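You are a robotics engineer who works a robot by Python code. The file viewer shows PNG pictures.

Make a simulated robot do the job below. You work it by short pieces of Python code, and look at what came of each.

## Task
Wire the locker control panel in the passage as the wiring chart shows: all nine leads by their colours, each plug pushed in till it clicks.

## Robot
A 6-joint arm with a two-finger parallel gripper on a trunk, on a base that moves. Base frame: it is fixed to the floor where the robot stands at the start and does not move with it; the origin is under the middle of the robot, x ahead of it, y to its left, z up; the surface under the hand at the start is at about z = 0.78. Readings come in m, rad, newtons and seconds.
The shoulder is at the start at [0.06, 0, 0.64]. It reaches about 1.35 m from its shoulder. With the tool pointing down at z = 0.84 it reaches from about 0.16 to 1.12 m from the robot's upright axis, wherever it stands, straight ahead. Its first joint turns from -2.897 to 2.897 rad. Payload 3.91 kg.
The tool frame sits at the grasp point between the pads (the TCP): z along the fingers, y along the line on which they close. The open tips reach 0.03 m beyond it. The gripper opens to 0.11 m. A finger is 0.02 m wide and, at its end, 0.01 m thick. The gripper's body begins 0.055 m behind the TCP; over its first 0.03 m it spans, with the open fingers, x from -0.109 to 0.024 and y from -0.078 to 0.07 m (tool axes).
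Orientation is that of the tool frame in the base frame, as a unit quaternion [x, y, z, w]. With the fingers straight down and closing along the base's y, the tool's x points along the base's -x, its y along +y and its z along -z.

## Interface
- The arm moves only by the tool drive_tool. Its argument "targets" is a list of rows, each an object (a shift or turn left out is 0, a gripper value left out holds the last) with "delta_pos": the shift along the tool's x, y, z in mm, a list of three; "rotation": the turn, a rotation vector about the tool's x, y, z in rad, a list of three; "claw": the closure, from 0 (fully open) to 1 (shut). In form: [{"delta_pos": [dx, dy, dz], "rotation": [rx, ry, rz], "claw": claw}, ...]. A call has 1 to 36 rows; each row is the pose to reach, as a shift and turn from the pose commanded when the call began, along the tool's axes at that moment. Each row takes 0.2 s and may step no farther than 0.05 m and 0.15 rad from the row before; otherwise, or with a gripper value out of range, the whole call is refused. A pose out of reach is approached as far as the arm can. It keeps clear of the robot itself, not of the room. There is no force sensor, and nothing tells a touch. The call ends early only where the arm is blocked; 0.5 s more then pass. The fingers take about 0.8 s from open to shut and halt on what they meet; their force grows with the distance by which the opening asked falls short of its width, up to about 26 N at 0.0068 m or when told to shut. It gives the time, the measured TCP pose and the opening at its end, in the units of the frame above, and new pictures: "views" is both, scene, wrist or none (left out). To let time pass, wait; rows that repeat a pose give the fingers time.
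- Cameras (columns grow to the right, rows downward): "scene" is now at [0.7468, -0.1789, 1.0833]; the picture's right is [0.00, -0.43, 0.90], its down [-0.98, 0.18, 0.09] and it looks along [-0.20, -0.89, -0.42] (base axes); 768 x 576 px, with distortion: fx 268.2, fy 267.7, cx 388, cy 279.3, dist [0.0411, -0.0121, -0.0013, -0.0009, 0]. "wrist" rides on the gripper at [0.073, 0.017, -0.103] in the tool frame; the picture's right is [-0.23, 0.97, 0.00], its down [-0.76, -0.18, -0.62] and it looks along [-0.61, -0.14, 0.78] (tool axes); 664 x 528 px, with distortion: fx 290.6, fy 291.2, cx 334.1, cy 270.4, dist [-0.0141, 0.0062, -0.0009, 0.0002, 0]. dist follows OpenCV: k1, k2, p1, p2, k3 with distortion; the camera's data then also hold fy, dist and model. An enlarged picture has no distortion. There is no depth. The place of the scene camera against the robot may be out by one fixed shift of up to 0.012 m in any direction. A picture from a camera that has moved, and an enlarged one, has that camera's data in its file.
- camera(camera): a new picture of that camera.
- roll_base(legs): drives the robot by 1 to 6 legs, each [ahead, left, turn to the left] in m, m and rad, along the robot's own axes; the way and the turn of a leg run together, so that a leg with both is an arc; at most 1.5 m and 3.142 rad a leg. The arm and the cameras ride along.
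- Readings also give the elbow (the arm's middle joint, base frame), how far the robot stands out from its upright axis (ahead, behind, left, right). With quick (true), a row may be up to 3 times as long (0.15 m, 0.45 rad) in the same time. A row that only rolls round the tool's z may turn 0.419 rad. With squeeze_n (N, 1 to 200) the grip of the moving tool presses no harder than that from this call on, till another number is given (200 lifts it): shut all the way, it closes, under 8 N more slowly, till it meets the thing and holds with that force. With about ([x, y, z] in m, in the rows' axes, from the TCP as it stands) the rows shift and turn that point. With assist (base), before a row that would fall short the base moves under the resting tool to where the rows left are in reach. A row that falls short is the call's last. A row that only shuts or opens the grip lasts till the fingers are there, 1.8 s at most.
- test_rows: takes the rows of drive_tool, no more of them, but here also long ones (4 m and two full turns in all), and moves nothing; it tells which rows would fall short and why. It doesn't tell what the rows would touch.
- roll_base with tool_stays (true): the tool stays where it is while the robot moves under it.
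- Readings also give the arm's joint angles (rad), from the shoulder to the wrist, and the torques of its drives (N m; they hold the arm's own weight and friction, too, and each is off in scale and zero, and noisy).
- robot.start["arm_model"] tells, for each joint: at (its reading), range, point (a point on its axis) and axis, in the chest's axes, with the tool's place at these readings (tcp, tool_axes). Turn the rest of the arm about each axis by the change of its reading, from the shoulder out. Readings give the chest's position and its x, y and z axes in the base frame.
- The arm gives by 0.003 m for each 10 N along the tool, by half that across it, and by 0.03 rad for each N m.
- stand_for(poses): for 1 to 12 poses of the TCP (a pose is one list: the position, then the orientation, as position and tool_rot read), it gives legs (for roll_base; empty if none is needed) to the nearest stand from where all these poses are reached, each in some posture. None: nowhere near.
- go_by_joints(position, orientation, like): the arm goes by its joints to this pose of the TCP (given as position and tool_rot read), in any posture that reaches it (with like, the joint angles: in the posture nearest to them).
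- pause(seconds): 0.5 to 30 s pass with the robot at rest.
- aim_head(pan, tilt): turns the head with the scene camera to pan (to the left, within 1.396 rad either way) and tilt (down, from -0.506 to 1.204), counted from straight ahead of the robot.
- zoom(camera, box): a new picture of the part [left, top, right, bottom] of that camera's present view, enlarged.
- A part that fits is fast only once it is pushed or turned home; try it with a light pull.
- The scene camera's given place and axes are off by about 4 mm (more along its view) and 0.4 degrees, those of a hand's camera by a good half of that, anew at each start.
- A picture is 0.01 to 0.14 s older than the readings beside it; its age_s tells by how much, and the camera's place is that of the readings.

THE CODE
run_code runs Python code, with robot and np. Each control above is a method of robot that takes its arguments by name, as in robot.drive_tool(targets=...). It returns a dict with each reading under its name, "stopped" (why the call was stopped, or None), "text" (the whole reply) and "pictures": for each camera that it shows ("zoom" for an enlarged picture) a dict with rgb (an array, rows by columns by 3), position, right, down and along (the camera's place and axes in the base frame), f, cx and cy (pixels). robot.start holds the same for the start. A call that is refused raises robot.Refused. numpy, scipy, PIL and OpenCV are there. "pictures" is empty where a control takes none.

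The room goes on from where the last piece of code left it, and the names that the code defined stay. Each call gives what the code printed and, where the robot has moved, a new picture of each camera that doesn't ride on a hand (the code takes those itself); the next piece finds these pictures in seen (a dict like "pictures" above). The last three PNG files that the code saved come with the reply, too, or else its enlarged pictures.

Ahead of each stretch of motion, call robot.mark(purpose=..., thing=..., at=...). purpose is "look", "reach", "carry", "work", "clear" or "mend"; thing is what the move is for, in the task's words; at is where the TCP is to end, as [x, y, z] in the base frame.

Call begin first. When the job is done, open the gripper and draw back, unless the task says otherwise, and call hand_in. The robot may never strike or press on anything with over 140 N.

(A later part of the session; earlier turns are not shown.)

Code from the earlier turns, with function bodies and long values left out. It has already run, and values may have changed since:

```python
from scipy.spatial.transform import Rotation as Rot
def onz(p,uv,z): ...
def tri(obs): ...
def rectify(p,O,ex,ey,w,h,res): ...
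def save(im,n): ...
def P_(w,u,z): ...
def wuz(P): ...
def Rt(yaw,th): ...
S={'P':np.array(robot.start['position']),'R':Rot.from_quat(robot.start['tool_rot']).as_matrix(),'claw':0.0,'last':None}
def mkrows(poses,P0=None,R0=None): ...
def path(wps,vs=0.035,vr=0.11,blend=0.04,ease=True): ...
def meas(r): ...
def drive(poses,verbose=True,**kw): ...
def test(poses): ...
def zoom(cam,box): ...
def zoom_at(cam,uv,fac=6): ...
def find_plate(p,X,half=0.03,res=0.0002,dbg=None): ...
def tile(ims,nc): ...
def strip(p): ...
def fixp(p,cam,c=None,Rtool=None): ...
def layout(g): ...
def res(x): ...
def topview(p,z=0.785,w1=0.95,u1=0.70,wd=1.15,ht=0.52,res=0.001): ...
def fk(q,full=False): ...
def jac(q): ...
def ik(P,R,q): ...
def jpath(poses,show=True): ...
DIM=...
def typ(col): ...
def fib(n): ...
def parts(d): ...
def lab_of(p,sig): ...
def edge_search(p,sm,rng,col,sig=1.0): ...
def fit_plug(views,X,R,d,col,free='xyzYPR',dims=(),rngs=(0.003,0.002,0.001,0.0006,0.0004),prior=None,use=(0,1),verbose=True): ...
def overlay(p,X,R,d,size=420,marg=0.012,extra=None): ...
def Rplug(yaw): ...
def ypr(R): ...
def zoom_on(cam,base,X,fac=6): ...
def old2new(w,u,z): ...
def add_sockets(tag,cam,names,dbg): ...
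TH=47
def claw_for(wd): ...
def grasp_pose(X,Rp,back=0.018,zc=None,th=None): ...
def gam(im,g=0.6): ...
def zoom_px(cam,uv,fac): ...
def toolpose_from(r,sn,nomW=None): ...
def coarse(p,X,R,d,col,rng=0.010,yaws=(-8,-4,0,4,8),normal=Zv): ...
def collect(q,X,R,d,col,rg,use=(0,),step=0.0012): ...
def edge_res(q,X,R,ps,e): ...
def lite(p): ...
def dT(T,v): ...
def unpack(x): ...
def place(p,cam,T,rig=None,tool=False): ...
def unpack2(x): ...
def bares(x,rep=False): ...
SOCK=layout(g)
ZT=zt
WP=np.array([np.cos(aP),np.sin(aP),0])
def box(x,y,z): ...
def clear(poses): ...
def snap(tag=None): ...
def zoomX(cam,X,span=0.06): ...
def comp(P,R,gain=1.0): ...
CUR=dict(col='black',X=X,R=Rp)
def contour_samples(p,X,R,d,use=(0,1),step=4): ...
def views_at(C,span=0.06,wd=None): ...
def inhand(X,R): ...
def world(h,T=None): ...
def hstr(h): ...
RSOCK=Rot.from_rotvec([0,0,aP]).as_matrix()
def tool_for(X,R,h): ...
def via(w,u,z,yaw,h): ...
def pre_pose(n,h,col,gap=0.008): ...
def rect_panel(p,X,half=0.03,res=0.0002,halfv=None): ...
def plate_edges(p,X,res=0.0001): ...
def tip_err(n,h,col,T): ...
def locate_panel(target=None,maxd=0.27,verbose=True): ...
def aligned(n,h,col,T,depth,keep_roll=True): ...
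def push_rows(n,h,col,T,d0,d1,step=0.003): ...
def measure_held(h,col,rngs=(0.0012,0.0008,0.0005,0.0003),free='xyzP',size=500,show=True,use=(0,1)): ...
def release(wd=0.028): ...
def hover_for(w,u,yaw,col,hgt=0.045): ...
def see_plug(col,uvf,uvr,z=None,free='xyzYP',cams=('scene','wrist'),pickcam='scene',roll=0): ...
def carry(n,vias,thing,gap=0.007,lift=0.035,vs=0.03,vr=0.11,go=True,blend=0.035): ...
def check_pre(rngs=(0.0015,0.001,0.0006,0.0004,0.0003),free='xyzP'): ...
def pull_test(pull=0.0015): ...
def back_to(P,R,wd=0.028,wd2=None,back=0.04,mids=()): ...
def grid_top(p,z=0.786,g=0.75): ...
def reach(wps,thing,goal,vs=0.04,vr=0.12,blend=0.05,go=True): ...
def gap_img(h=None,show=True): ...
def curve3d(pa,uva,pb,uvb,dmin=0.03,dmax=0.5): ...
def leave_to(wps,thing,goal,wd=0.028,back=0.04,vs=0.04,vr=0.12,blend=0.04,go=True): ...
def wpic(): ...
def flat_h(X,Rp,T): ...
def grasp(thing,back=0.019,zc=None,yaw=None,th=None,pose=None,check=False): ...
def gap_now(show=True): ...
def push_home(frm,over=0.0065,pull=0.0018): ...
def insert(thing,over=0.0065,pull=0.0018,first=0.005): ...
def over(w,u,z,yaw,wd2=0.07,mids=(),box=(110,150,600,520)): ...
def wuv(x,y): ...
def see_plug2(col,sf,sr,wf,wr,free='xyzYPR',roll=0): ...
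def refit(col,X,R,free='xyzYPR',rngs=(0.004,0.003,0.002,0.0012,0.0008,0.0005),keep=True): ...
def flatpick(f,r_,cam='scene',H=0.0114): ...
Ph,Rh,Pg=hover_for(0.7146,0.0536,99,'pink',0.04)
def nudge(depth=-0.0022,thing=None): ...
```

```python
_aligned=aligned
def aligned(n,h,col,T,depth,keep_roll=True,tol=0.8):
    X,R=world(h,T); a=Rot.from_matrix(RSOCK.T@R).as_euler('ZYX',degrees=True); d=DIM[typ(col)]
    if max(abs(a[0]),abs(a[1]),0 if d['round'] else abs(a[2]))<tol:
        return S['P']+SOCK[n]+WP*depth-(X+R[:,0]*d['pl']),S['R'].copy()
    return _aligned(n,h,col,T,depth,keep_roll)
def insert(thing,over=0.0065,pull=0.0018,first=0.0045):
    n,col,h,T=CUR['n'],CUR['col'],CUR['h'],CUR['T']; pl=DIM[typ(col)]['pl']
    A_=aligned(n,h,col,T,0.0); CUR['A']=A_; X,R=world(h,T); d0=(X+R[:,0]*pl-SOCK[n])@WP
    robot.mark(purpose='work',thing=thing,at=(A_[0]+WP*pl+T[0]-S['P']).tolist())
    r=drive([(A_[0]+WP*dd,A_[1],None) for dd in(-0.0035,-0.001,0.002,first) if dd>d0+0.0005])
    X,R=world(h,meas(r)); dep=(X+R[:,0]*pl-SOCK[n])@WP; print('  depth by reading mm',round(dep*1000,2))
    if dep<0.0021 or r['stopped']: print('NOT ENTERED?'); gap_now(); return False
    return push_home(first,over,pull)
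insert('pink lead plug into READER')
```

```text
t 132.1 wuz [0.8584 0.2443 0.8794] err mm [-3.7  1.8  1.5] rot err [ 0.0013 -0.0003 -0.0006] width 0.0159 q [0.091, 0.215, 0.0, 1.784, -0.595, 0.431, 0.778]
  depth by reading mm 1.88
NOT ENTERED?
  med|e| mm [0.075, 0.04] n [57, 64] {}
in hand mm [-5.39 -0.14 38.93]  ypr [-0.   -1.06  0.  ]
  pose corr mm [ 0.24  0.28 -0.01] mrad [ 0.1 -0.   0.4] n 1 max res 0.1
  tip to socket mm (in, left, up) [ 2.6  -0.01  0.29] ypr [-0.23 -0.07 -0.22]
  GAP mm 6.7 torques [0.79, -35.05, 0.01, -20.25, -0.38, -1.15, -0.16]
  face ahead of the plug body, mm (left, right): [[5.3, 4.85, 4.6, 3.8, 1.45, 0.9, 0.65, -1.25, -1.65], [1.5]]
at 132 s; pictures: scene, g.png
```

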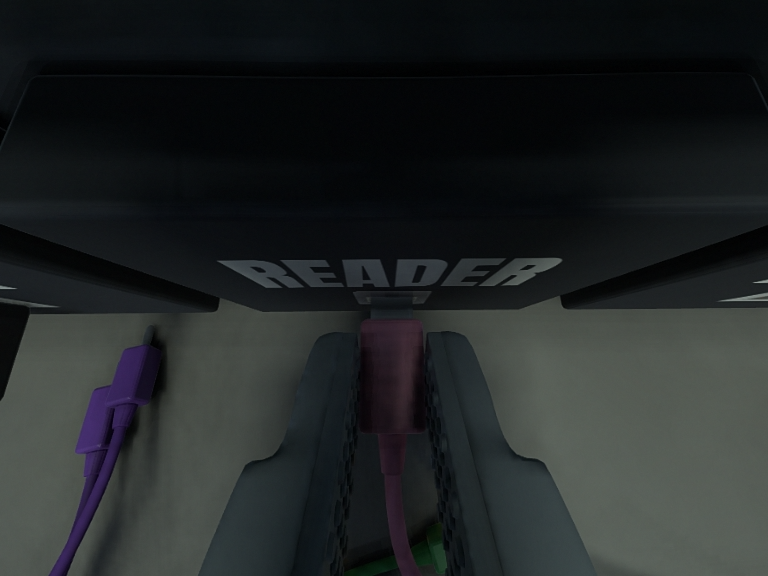

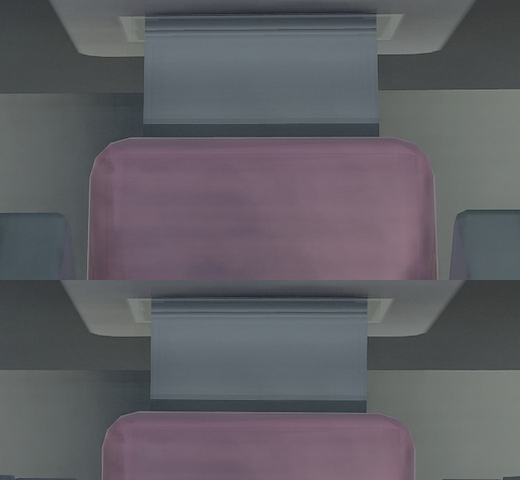

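```python
push_home(0.0045)
```

```text
t 133.0 wuz [0.8663 0.2442 0.88  ] err mm [-6.8  1.8  2.1] rot err [-0.      0.0113  0.0023] width 0.0159 q [0.094, 0.227, 0.0, 1.763, -0.565, 0.443, 0.745]
  med|e| mm [0.083, 0.044] n [57, 63] {}
in hand mm [-5.36 -0.14 38.9 ]  ypr [-0.   -1.04  0.  ]
  pose corr mm [-0.21  0.66  0.26] mrad [-0.2 -0.  -0.4] n 2 max res 0.3
  tip to socket mm (in, left, up) [9.11 0.18 0.13] ypr [-0.21  0.57 -0.35]
  GAP mm 0.19 torques [3.11, -34.4, -0.29, -26.65, -1.5, -3.45, 0.25]
  face ahead of the plug body, mm (left, right): [[4.8, 0.1], [4.8, 0.15]]
t 133.6 wuz [0.8636 0.2431 0.8805] err mm [-1.   0.6  2.6] rot err [ 0.0027 -0.0056  0.0043] width 0.0159 q [0.093, 0.222, 0.0, 1.775, -0.6, 0.424, 0.782]
  med|e| mm [0.085, 0.036] n [57, 63] {}
in hand mm [-5.39 -0.14 38.92]  ypr [-0.   -1.07  0.  ]
  pose corr mm [ 0.48  0.56 -0.32] mrad [0.5 0.  0.6] n 1 max res 0.1
  tip to socket mm (in, left, up) [9.1  0.01 0.31] ypr [-0.09 -0.42 -0.15]
  GAP mm 0.2 torques [0.45, -36.88, 0.09, -16.7, 0.38, 0.18, -0.4]
  face ahead of the plug body, mm (left, right): [[5.45, 0.1], [5.45, 0.1]]
DONE READER
at 134 s; pictures: scene, g.png
```

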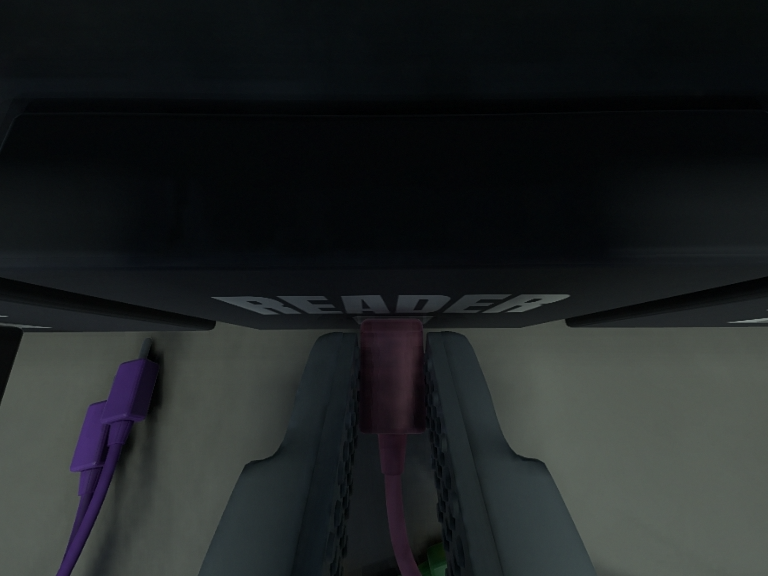

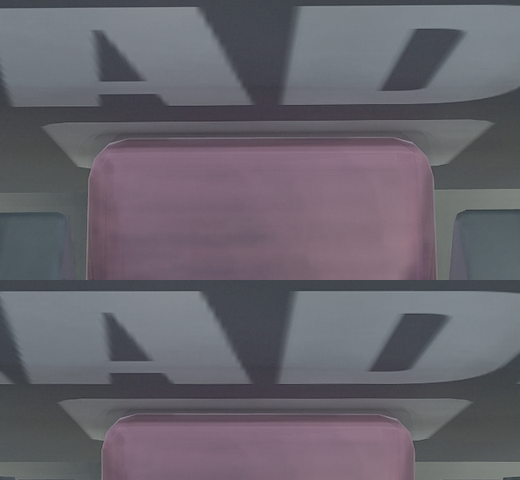

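```python
Ph,Rh,Pg=hover_for(0.672,0.047,100,'pink',0.055)
leave_to([(P_(0.745,0.15,0.92),Rt(42,TH)),(Ph,Rh)],'pink lead, second plug',Pg,wd=0.032); wpic()
```

```text
rows 17 end q [ 0.65  0.2   1.85  0.73  1.52 -2.19] margin [2.21 1.49 0.61 1.93 0.49 0.82] max step [0.05 0.05 0.04 0.34 0.11 0.43] min|q6| 0.36
clear mm: {}
every row is in reach
t 138.2 wuz [0.6757 0.0137 0.865 ] err mm [-2.2  0.3  0.6] rot err [ 0.0063 -0.0036 -0.0007] width 0.0319 q [0.656, 0.185, 0.0, 1.857, 0.74, 1.524, -2.192]
at 138 s; pictures: scene, w.png
```

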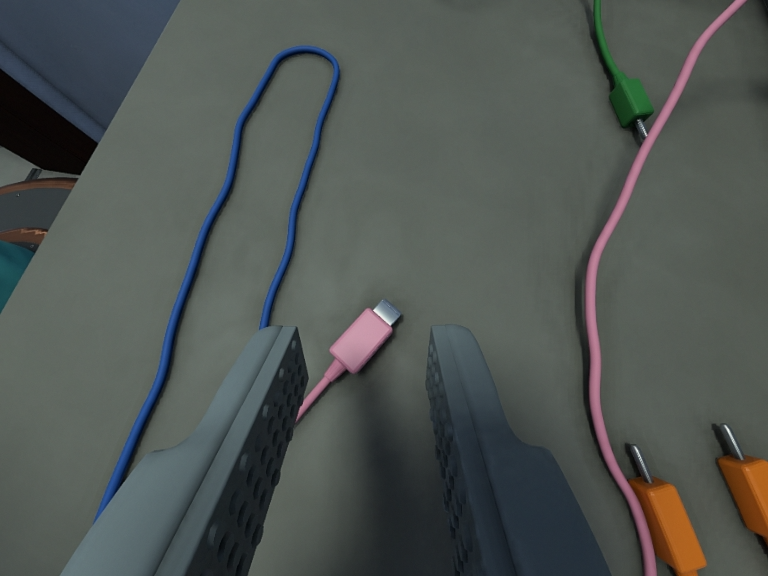

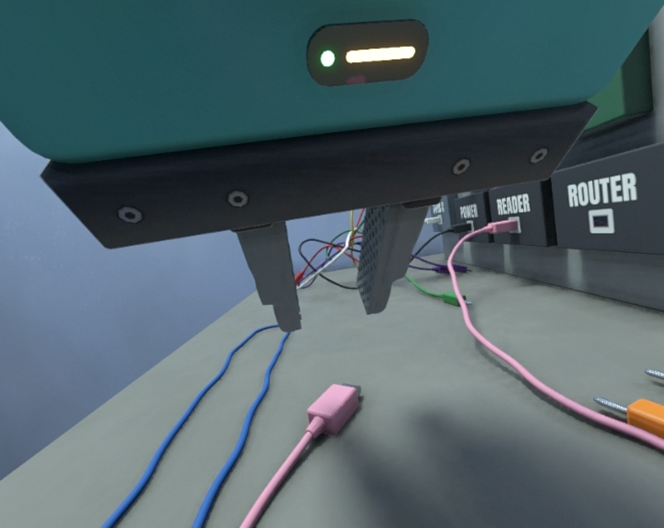

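```python
X,Rp=see_plug('pink',(380,317),(343,362),free='xyzYPR')
```

```text
med|e| mm [0.085, 0.057] n [186, 172] {}
pink front [0.6716 0.0531 0.7861] ypr [58.14  0.25 -0.15] centre above table 5.53
at 138 s; pictures: a.png
```

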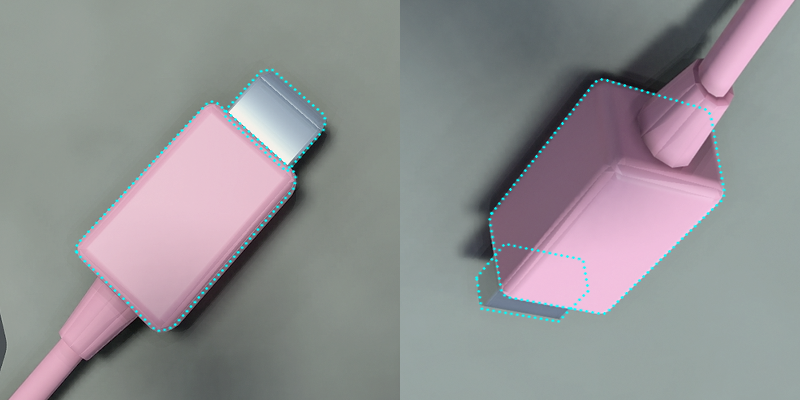

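```python
def grasp(thing,back=0.0195,zc=None,yaw=None,th=None,pose=None,check=False,claw=None,up=0.022):
    col=CUR['col']; X,Rp=CUR['X'],CUR['R']
    if pose is None:
        Rq,Xq=Rp,X
        if yaw is not None:
            C=X-Rp[:,0]*0.0137; Rq=Rplug(yaw); Xq=C+Rq[:,0]*0.0137
        Pg,Rg=grasp_pose(Xq,Rq,back=back,zc=ZT+0.0012 if zc is None else zc,th=th)
    else: Pg,Rg=pose
    Pc,Rc=comp(Pg,Rg); Pm=Pc+[0,0,min(up,0.7*(S['P'][2]-Pc[2]))]
    pp=path([(Pm,Rc,claw),(Pc,Rc)],vs=0.02,vr=0.12,blend=0.008); jpath(pp,False); clear(pp)
    robot.mark(purpose='reach',thing=thing,at=Pg.tolist())
    r=drive(pp+[(Pc,Rc,1.0)]); snap()
    h=flat_h(X,Rp,S['T']); print('expected',hstr(h),'width',r['width'],'W',DIM[typ(col)]['W'])
    if check: h,vs=measure_held(h,col,rngs=(0.004,0.003,0.002,0.0012,0.0008,0.0005))
    CUR['h']=h; return h
h=grasp('pink lead, second plug',back=0.020,zc=ZT+0.0016)
if abs(S['last']['width']-0.0159)<0.0012:
    carry('SCAN',[(0.73,0.16,0.915,30),(0.81,0.235,0.962,6)],'pink lead plug to SCAN',lift=0.04,vs=0.034,gap=0.005); wpic()
```

```text
clear mm: {'fingers': {'table': 1}, 'cam': {'table': 30}}
t 140.8 wuz [0.6546 0.023  0.8097] err mm [-0.3  0.2  0.5] rot err [ 0.0037  0.0005 -0.0026] width 0.016 q [0.656, 0.023, 0.0, 2.166, 1.021, 0.953, -1.885]
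expected in hand mm [-6.25  0.   41.07]  ypr [-0.    0.07 -0.  ] width 0.016 W 0.0164
rows 14 end q [ 0.09  0.16  1.67 -0.45  0.56  0.62] margin [2.21 1.38 0.42 1.86 1.04 1.15] max step [0.07 0.05 0.06 0.28 0.1  0.36] min|q6| 0.43
clear mm: {'fingers': {'panel': 19}, 'head': {'panel': 15}}
every row is in reach
t 144.3 wuz [0.8483 0.2436 0.9831] err mm [-1.5  0.1  1.4] rot err [ 0.0005 -0.0024  0.0037] width 0.016 q [0.086, 0.148, 0.0, 1.679, -0.456, 0.56, 0.618]
  med|e| mm [0.112, 0.066] n [119, 60] {}
in hand mm [-6.43 -0.29 41.68]  ypr [ 0.   -1.08 -0.  ]
   scene SCAN off [-0.45 -0.38] size 21.12 19.21 q 1.0 ok
   scene NET off [-0.4  -0.29] size 21.03 19.2 q 1.0 ok
   scene ROUTER off [-0.35 -0.15] size 21.29 19.3 q 0.68 ok
   wrist E off [-0.19 -0.18] size 21.21 19.21 q 1.0 ok
   wrist NET off [-0.3 -0.2] size 21.16 19.21 q 1.0 ok
   wrist ROUTER off [-0.3  -0.21] size 21.22 19.22 q 1.0 ok
  pose corr mm [0.04 0.44 0.24] mrad [ 0.  -0.  -0.7] n 6 max res 0.8
  tip to socket mm (in, left, up) [-5.23  0.1  -0.56] ypr [ 0.13 -1.25  0.07]
at 145 s; pictures: scene, a.png, w.png
```

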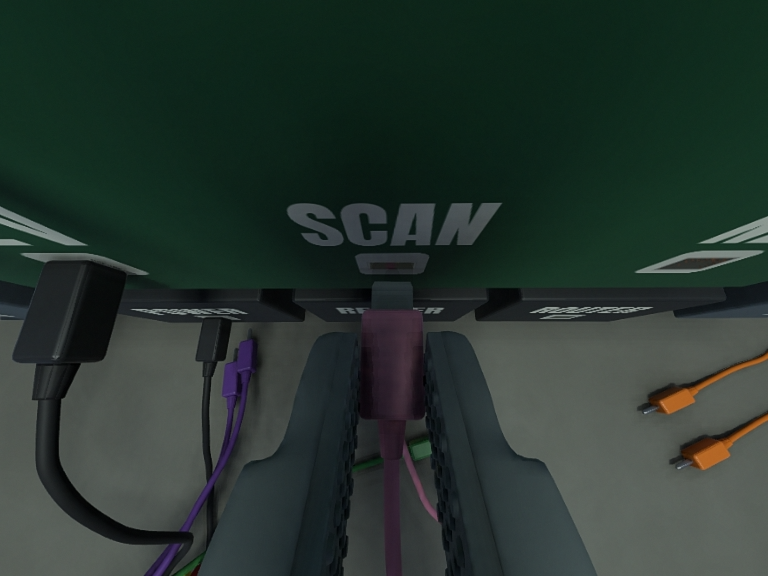

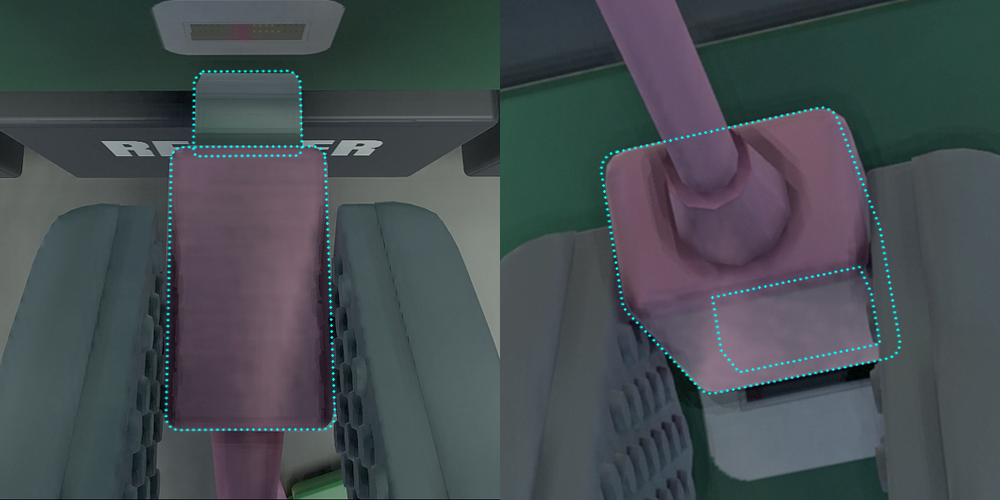

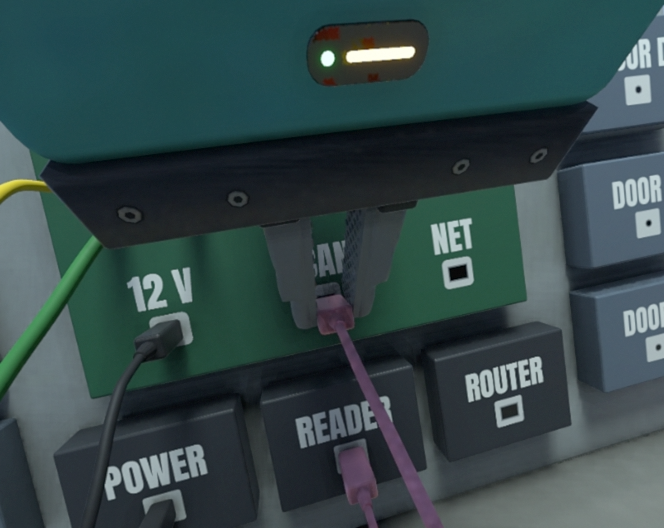

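```python
insert('pink lead plug into SCAN',first=0.0055)
```

```text
t 145.7 wuz [0.856  0.2437 0.9849] err mm [-5.1  0.1  1.7] rot err [0.001  0.0087 0.0019] width 0.016 q [0.093, 0.169, 0.0, 1.639, -0.405, 0.602, 0.567]
  depth by reading mm 1.93
NOT ENTERED?
  med|e| mm [0.076, 0.028] n [72, 63] {}
in hand mm [-6.54 -0.17 41.64]  ypr [ 0.   -1.38 -0.  ]
  pose corr mm [0.47 0.77 0.28] mrad [ 0.1 -0.   0.5] n 2 max res 0.2
  tip to socket mm (in, left, up) [3.54 0.35 0.31] ypr [0.06 0.33 0.02]
  GAP mm 5.76 torques [0.81, -34.22, 0.47, -23.5, -0.8, -1.89, -0.23]
  face ahead of the plug body, mm (left, right): [[5.7, -3.1], [5.75, -1.25, -3.1, -3.45]]
at 146 s; pictures: scene, g.png
```

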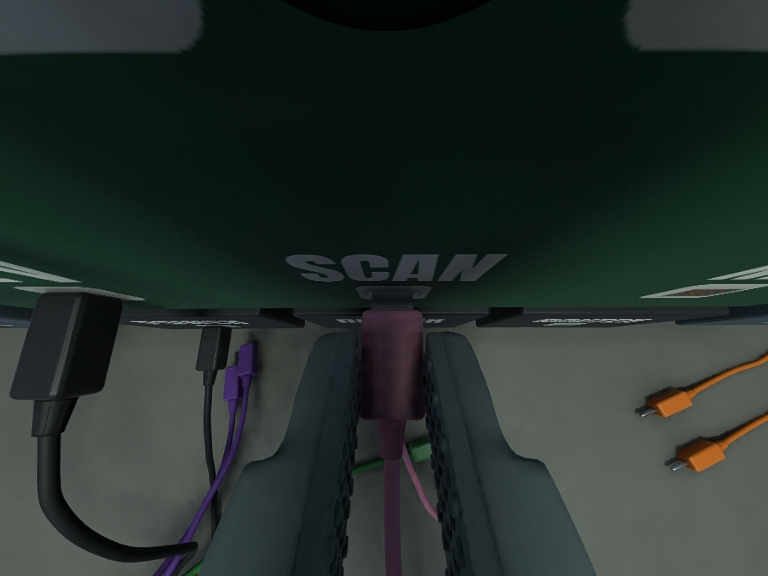

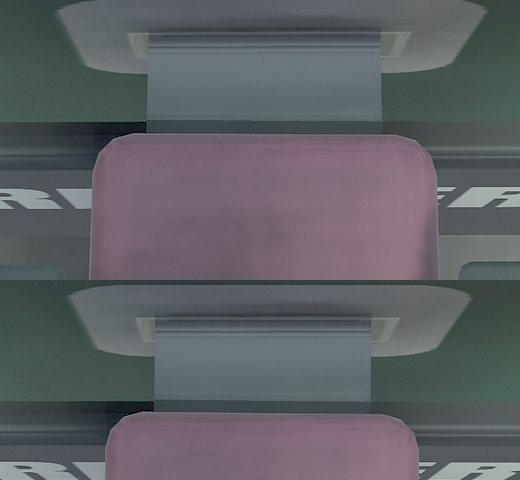

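```python
def insert(thing,over=0.0065,pull=0.0018,first=0.0055):
    n,col,h,T=CUR['n'],CUR['col'],CUR['h'],CUR['T']; pl=DIM[typ(col)]['pl']
    A_=aligned(n,h,col,T,0.0); CUR['A']=A_; X,R=world(h,T); d0=(X+R[:,0]*pl-SOCK[n])@WP
    robot.mark(purpose='work',thing=thing,at=(A_[0]+WP*pl+T[0]-S['P']).tolist())
    r=drive([(A_[0]+WP*dd,A_[1],None) for dd in(-0.0035,-0.001,0.002,first) if dd>d0+0.0005])
    X,R=world(h,meas(r)); dep=(X+R[:,0]*pl-SOCK[n])@WP; print('  depth by reading mm',round(dep*1000,2))
    if r['stopped']: return False
    if dep<0.003 and pl*1000-gap_now()<2.3: print('NOT ENTERED?'); return False
    return push_home(first,over,pull)
push_home(0.0055)
```

```text
t 146.6 wuz [0.8621 0.244  0.9862] err mm [-9.   0.4  3. ] rot err [-0.0021  0.0198  0.0041] width 0.0159 q [0.096, 0.183, 0.0, 1.62, -0.389, 0.618, 0.55]
  med|e| mm [0.091, 0.049] n [71, 63] {}
in hand mm [-6.47 -0.15 41.59]  ypr [ 0.   -1.35 -0.  ]
  pose corr mm [ 0.3   0.35 -0.16] mrad [ 0.4 -0.3  0.4] n 2 max res 0.1
  tip to socket mm (in, left, up) [9.15 0.2  0.15] ypr [ 0.13  0.98 -0.08]
  GAP mm 0.15 torques [2.72, -31.61, 0.27, -26.29, -1.18, -4.61, -0.19]
  face ahead of the plug body, mm (left, right): [[5.6, 0.1], [5.55, 0.15]]
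t 147.4 wuz [0.8617 0.2443 0.9841] err mm [-1.   0.7  0.9] rot err [0.0019 0.0006 0.004 ] width 0.0159 q [0.094, 0.175, 0.0, 1.635, -0.412, 0.593, 0.572]
  med|e| mm [0.09, 0.057] n [72, 63] {}
in hand mm [-6.46 -0.14 41.59]  ypr [-0.   -1.34  0.  ]
  pose corr mm [0.34 0.53 0.53] mrad [-0.5  0.2  0.3] n 2 max res 0.3
  tip to socket mm (in, left, up) [8.99 0.22 0.19] ypr [ 0.1  -0.1  -0.01]
  GAP mm 0.31 torques [-1.55, -36.21, 0.44, -19.8, 0.01, -0.31, -0.32]
  face ahead of the plug body, mm (left, right): [[0.1], [0.15]]
DONE SCAN
at 147 s; pictures: scene, g.png
```

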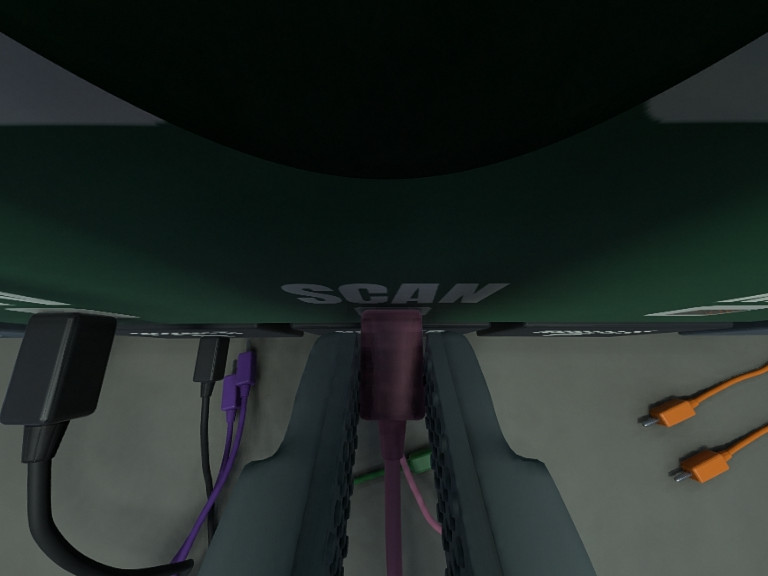

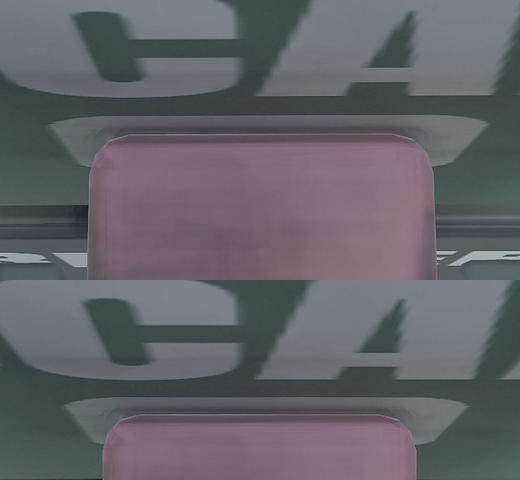

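```python
Ph,Rh,Pg=hover_for(0.619,-0.115,-87,'blue',0.055)
leave_to([(P_(0.70,0.08,0.97),Rt(-42,TH)),(Ph,Rh)],'blue lead, first plug',Pg,wd=0.031,blend=0.05); wpic()
```

```text
rows 15 end q [ 0.33  0.02  2.06 -0.88  1.25  1.98] margin [2.53 1.43 0.5  1.95 0.76 1.02] max step [0.04 0.04 0.05 0.1  0.06 0.16] min|q6| 0.61
clear mm: {}
every row is in reach
t 151.4 wuz [ 0.6161 -0.0798  0.8653] err mm [-1.1  1.2  0.9] rot err [ 0.0068 -0.0024  0.007 ] width 0.0308 q [0.335, 0.005, 0.0, 2.072, -0.876, 1.243, 1.972]
at 151 s; pictures: scene, w.png
```

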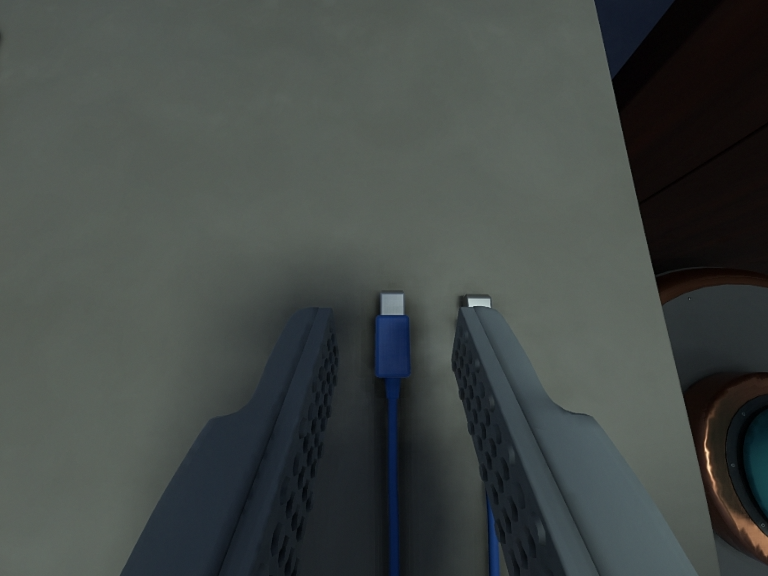

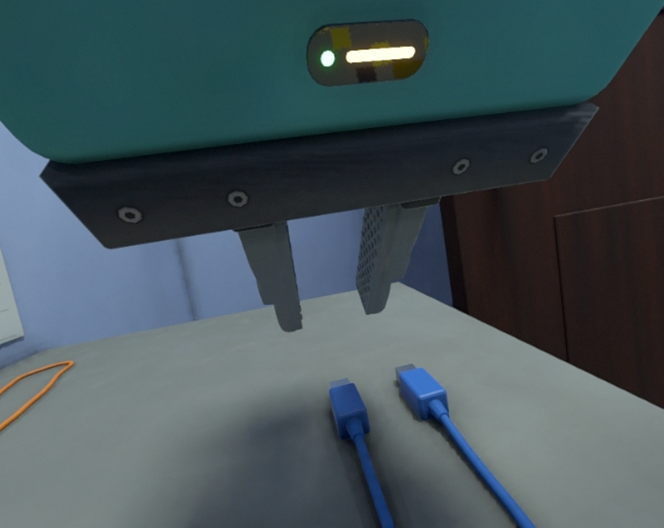

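```python
X,Rp=see_plug('blue',(392,316),(393,376),free='xyzYPR')
vs=views_at(X-Rp[:,0]*0.01,0.06); X_,R_,d_=fit_plug(vs,X,Rp,DIM['net'],'blue','xyzY',dims=('L','W','H','pl','pw'),rngs=(0.001,0.0006,0.0004)); print(wuz(X_))
```

```text
med|e| mm [0.095, 0.064] n [192, 169] {}
blue front [ 0.6189 -0.1153  0.7877] ypr [-86.61   0.61   0.06] centre above table 7.19
  med|e| mm [0.04, 0.045] n [191, 169] {'L': np.float64(27.74), 'W': np.float64(15.8), 'H': np.float64(13.08), 'pl': np.float64(11.49), 'pw': np.float64(11.45)}
[ 0.6188 -0.1155  0.7876]
at 151 s; pictures: a.png
```

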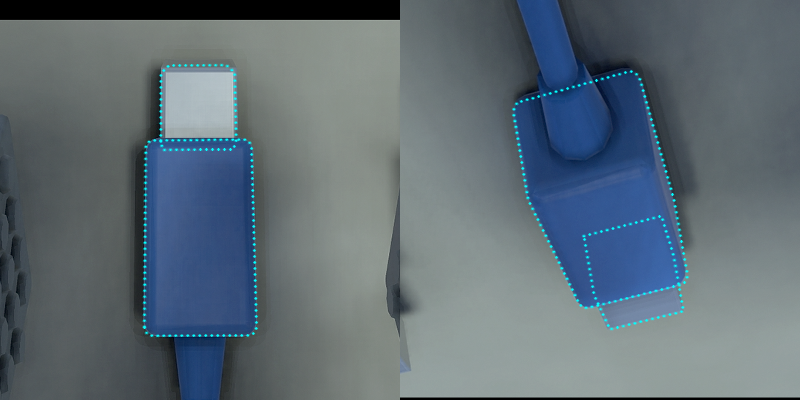

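```python
DIM['net'].update(L=0.0276,W=0.0158,H=0.0131,pl=0.0116,pw=0.01145)
CUR.update(X=X_,R=Rplug(ypr(Rp)[0]))
h=grasp('blue lead, first plug',back=0.020,zc=ZT+0.0018)
if abs(S['last']['width']-0.0153)<0.0012:
    carry('ROUTER',[(0.71,-0.04,0.87,-55),(0.80,0.105,0.868,-12)],'blue lead plug to ROUTER',lift=0.035,vs=0.034,gap=0.005); wpic()
```

```text
clear mm: {'fingers': {'table': 1}, 'cam': {'table': 28}}
t 153.3 wuz [ 0.616  -0.0797  0.8099] err mm [-1.5  1.   0.5] rot err [ 0.0046 -0.0031  0.0025] width 0.0151 q [0.332, 0.054, 0.0, 2.133, -0.915, 1.182, 2.065]
expected in hand mm [-8.3   0.   40.62]  ypr [-0.    0.11 -0.  ] width 0.0151 W 0.0158
rows 17 end q [ 0.25  0.16  1.87 -0.39  0.32  0.48] margin [2.53 1.47 0.46 1.9  0.8  0.96] max step [0.02 0.04 0.04 0.16 0.08 0.23] min|q6| 0.31
clear mm: {'fingers': {'panel': 22}, 'head': {'panel': 18}}
every row is in reach
t 157.3 wuz [0.845  0.128  0.8769] err mm [-1.6 -0.5  1. ] rot err [0.0008 0.001  0.0021] width 0.0151 q [0.255, 0.148, 0.0, 1.878, -0.367, 0.318, 0.457]
  med|e| mm [0.069, 0.131] n [119, 69] {}
in hand mm [-7.93 -0.18 40.89]  ypr [-0.   -0.62 -0.  ]
   scene ROUTER off [-1.31 -0.66] size 21.38 19.3 q 1.0 ok
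   wrist F off [-1.45  0.09] size 21.29 19.22 q 1.0 ok
  pose corr mm [ 0.26  1.29 -0.03] mrad [ 0.6 -0.1 -0.3] n 2 max res 0.2
  tip to socket mm (in, left, up) [-5.19  0.3  -1.3 ] ypr [ 0.12 -0.54  0.15]
at 157 s; pictures: scene, a.png, w.png
```

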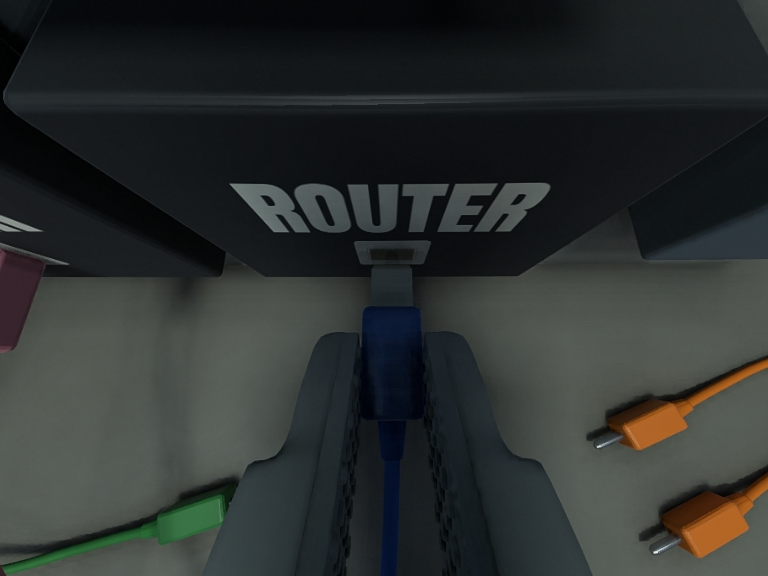

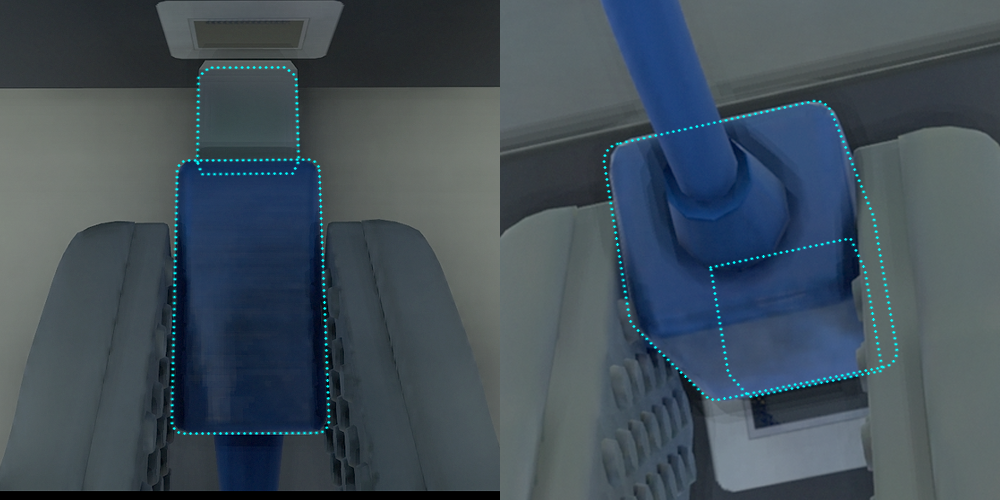

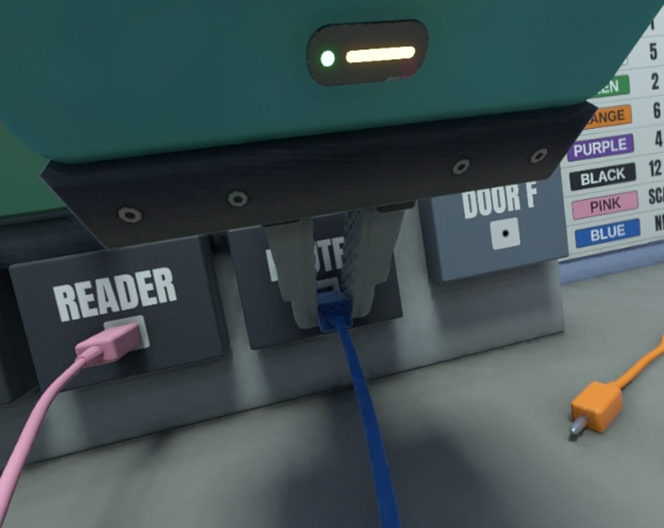

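```python
DIM['net'].update(pl=0.0124)
insert('blue lead plug into ROUTER')
```

```text
t 158.5 wuz [0.8539 0.1288 0.8789] err mm [-2.7  0.5  1.7] rot err [ 0.0008  0.0048 -0.    ] width 0.0151 q [0.257, 0.162, 0.0, 1.857, -0.356, 0.326, 0.447]
  depth by reading mm 3.77
t 159.5 wuz [0.8613 0.1288 0.8794] err mm [-8.3  0.5  2.2] rot err [-0.0022  0.0152  0.0017] width 0.0151 q [0.257, 0.178, 0.0, 1.834, -0.339, 0.344, 0.428]
  med|e| mm [0.083, 0.039] n [62, 55] {}
in hand mm [-8.13 -0.06 40.81]  ypr [-0.  -1.3 -0. ]
  pose corr mm [0.3  0.25 0.32] mrad [-0.4 -0.1  0.5] n 1 max res 0.1
  tip to socket mm (in, left, up) [12.46  0.19  0.51] ypr [ 0.07 -0.46 -0.07]
  GAP mm -0.06 torques [-0.93, -31.39, 0.52, -26.94, -0.88, -4.8, -0.03]
  face ahead of the plug body, mm (left, right): [[-0.1], [-0.1]]
t 160.1 wuz [0.8619 0.1287 0.8774] err mm [0.7 0.4 0.2] rot err [0.0009 0.0003 0.0017] width 0.0151 q [0.258, 0.171, 0.0, 1.847, -0.356, 0.321, 0.445]
  med|e| mm [0.074, 0.041] n [61, 55] {}
in hand mm [-8.13 -0.04 40.77]  ypr [ 0.   -1.33 -0.  ]
  pose corr mm [0.43 0.35 0.35] mrad [-0.4 -0.1  0.6] n 1 max res 0.1
  tip to socket mm (in, left, up) [12.54  0.08  0.54] ypr [ 0.14 -1.4   0.06]
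  GAP mm -0.14 torques [-0.96, -34.74, 0.52, -18.33, 0.05, -0.33, -0.26]
  face ahead of the plug body, mm (left, right): [[-0.05], [-0.05]]
DONE ROUTER
at 160 s; pictures: scene, g.png
```

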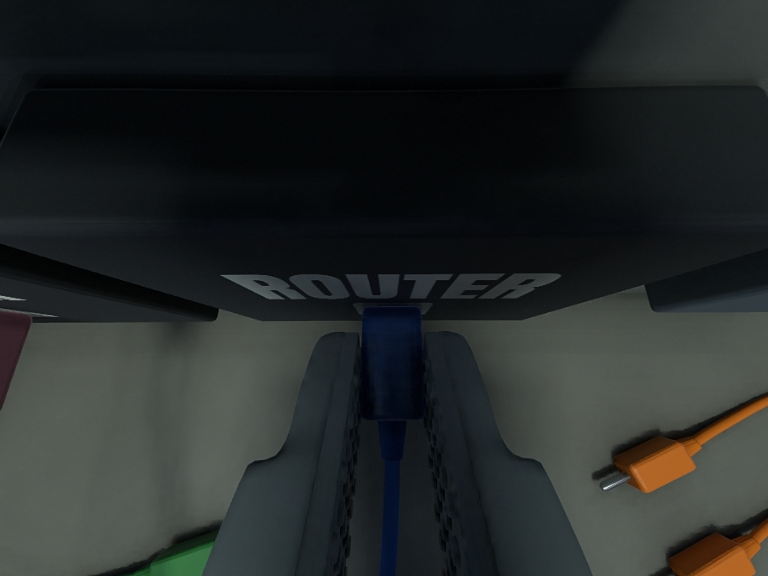

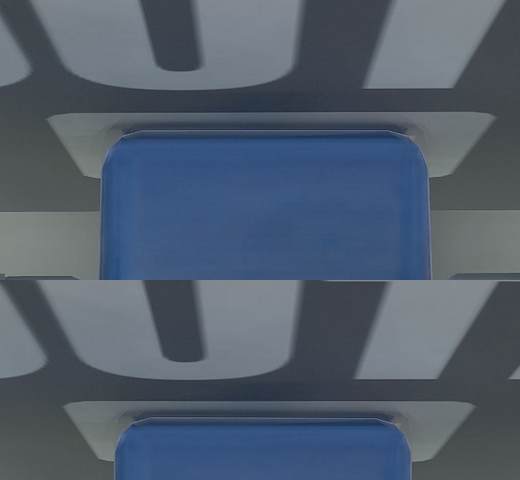

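```python
Ph,Rh,Pg=hover_for(0.576,-0.117,-87,'blue',0.055)
leave_to([(P_(0.70,0.02,0.925),Rt(-42,TH)),(Ph,Rh)],'blue lead, second plug',Pg,wd=0.031,blend=0.05); wpic()
```

```text
rows 15 end q [ 0.33 -0.05  2.14 -0.88  1.25  1.98] margin [2.53 1.41 0.43 1.93 0.76 1.02] max step [0.02 0.05 0.03 0.15 0.09 0.21] min|q6| 0.34
clear mm: {}
every row is in reach
t 164.2 wuz [ 0.5726 -0.0824  0.8654] err mm [-1.6  0.5  1. ] rot err [ 0.0025 -0.0059  0.0048] width 0.0306 q [0.332, -0.065, 0.0, 2.147, -0.881, 1.243, 1.981]
at 164 s; pictures: scene, w.png
```

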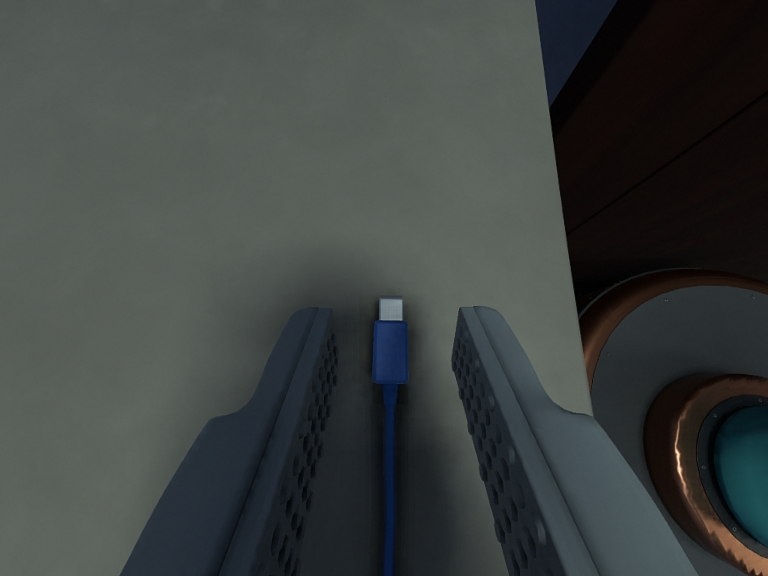

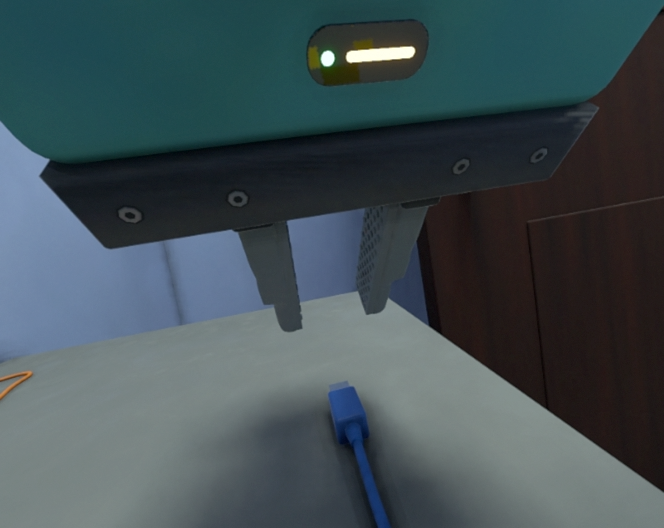

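```python
X,Rp=see_plug('blue',(391,321),(390,383),free='xyzY')
if abs(wuz(X)[0]-0.575)<0.006 and abs(ypr(Rp)[0]+87)<5:
    h=grasp('blue lead, second plug',back=0.020,zc=ZT+0.0018)
    if abs(S['last']['width']-0.0153)<0.0012:
        carry('NET',[(0.68,-0.03,0.92,-55),(0.80,0.13,0.965,-12)],'blue lead plug to NET',lift=0.04,vs=0.036,gap=0.005); wpic()
```

```text
med|e| mm [0.109, 0.084] n [195, 174] {}
blue front [ 0.5763 -0.1159  0.7873] ypr [-87.69   0.     0.  ] centre above table 6.6
clear mm: {'fingers': {'table': 1}, 'cam': {'table': 28}}
t 166.1 wuz [ 0.576  -0.0802  0.8078] err mm [-0.   0.3 -1.5] rot err [0.0043 0.0011 0.0018] width 0.0149 q [0.326, -0.005, 0.0, 2.197, -0.901, 1.197, 2.077]
expected in hand mm [-8.36  0.   40.54]  ypr [-0.   -0.11 -0.  ] width 0.0149 W 0.0158
rows 17 end q [ 0.21  0.12  1.73 -0.3   0.51  0.4 ] margin [2.54 1.39 0.39 1.95 0.78 0.95] max step [0.02 0.04 0.04 0.14 0.06 0.2 ] min|q6| 0.51
clear mm: {'fingers': {'panel': 23}, 'head': {'panel': 19}}
every row is in reach
t 170.2 wuz [0.8451 0.1541 0.9819] err mm [-0.9  0.5  2. ] rot err [ 0.0002 -0.0037  0.0035] width 0.0149 q [0.215, 0.106, 0.0, 1.735, -0.297, 0.504, 0.394]
  med|e| mm [0.049, 0.116] n [122, 70] {}
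in hand mm [-7.88 -0.14 41.2 ]  ypr [-0.   -0.58 -0.  ]
   scene F off [0.1 1. ] size 21.19 19.0 q 1.0 ok
   scene NET off [-0.83  0.55] size 20.91 19.08 q 1.0 ok
   wrist F off [-0.55  0.18] size 21.26 19.2 q 1.0 ok
   wrist E off [-0.52  0.1 ] size 21.2 19.2 q 1.0 ok
  pose corr mm [-0.21  0.84 -0.08] mrad [-0.1 -0.5 -0.4] n 4 max res 0.3
  tip to socket mm (in, left, up) [-4.68  0.89 -0.86] ypr [ 0.21 -0.67  0.03]
at 170 s; pictures: scene, a.png, w.png
```

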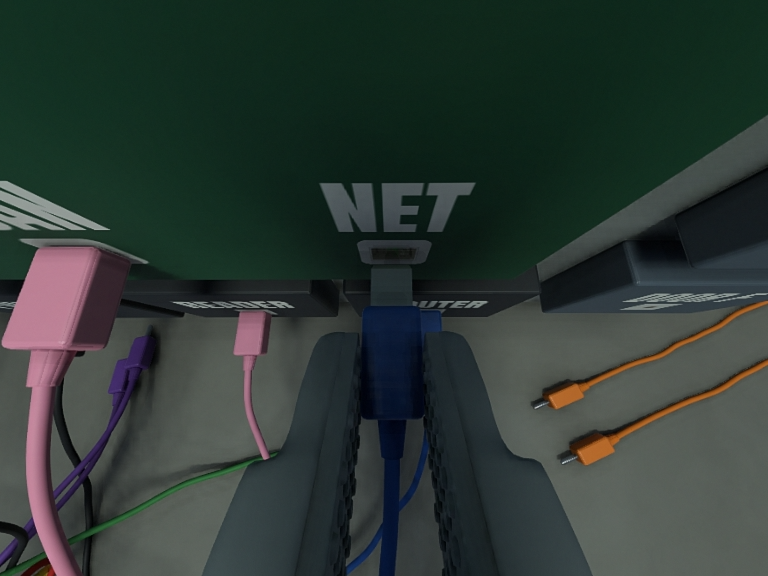

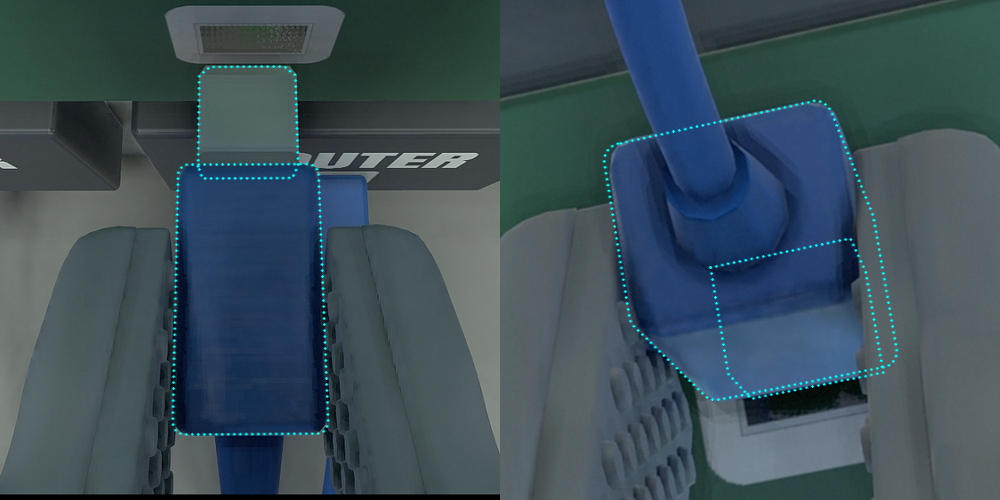

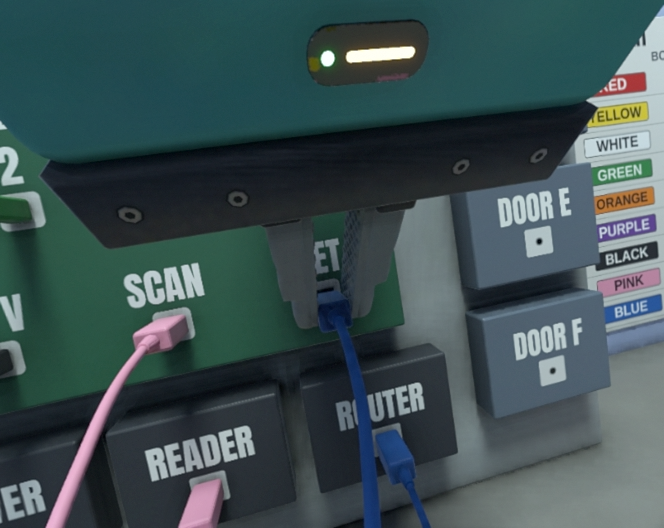

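```python
ok=insert('blue lead plug into NET')
if ok:
    back_to(P_(0.60,0.35,1.04),Rt(0,TH),wd=0.030,wd2=0.11,mids=[(P_(0.72,0.19,1.06),Rt(0,TH),claw_for(0.06))]); snap('14'); wpic()
    zz=zoom('scene',(150,100,600,440)); S['z']=place(zz,'scene',S['T']); save(gam(zz['rgb'],0.75),'a.png')
```

```text
t 171.4 wuz [0.8523 0.1537 0.9817] err mm [-3.8  1.1  0.9] rot err [-0.0014 -0.0013  0.0012] width 0.0149 q [0.218, 0.12, 0.0, 1.716, -0.291, 0.51, 0.387]
  depth by reading mm 2.47
  med|e| mm [0.071, 0.039] n [63, 56] {}
in hand mm [-8.64  0.01 40.64]  ypr [-0.   -3.15 -0.  ]
  pose corr mm [0.62 0.68 0.05] mrad [ 0.3 -0.1  0.9] n 2 max res 0.1
  tip to socket mm (in, left, up) [3.64 0.11 0.74] ypr [ 0.13 -3.09 -0.01]
  GAP mm 8.76 torques [-0.41, -30.85, -0.25, -21.65, -0.19, -1.61, -0.3]
  face ahead of the plug body, mm (left, right): [[-1.45, -2.45], [-3.6]]
t 172.5 wuz [0.8611 0.1532 0.9827] err mm [-8.1  0.5  1.9] rot err [-0.0015  0.0078  0.0021] width 0.0149 q [0.222, 0.138, 0.0, 1.689, -0.272, 0.529, 0.367]
  med|e| mm [0.091, 0.054] n [63, 55] {}
in hand mm [-8.62 -0.03 40.65]  ypr [ 0.  -3.1 -0. ]
  pose corr mm [0.43 0.53 0.06] mrad [ 0.2 -0.   0.7] n 2 max res 0.1
  tip to socket mm (in, left, up) [12.35  0.22  0.79] ypr [ 0.21 -2.37 -0.05]
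  GAP mm 0.05 torques [1.22, -28.73, 0.31, -25.28, -0.67, -4.27, -0.19]
  face ahead of the plug body, mm (left, right): [[-0.05], [-0.05]]
t 173.1 wuz [0.8607 0.1532 0.9822] err mm [-0.   0.5  1.4] rot err [-0.001  -0.0031  0.0013] width 0.0149 q [0.222, 0.133, 0.0, 1.7, -0.284, 0.51, 0.379]
  med|e| mm [0.081, 0.056] n [63, 55] {}
in hand mm [-8.6  -0.04 40.61]  ypr [-0.   -3.07 -0.  ]
  pose corr mm [ 0.43  0.77 -0.43] mrad [0.6 0.6 0.7] n 2 max res 0.3
  tip to socket mm (in, left, up) [12.2   0.26  0.91] ypr [ 0.18 -3.05 -0.01]
  GAP mm 0.2 torques [-0.05, -33.52, 1.31, -19.55, 0.03, 0.11, -0.32]
  face ahead of the plug body, mm (left, right): [[0.05], [0.05]]
DONE NET
rows 12 end q [-0.27 -0.13  1.89 -0.68  0.82  1.02] margin [2.59 1.33 0.68 2.18 1.18 1.98] max step [0.07 0.05 0.03 0.06 0.03 0.09] min|q6| 0.53
clear mm: {}
t 177.1 wuz [0.5983 0.3488 1.042 ] err mm [-1.7 -1.2  2. ] rot err [ 0.0031 -0.003   0.0045] width 0.1099 q [-0.276, -0.145, 0.0, 1.892, -0.686, 0.822, 1.016]
at 177 s; pictures: scene, g.png, w.png, a.png
```

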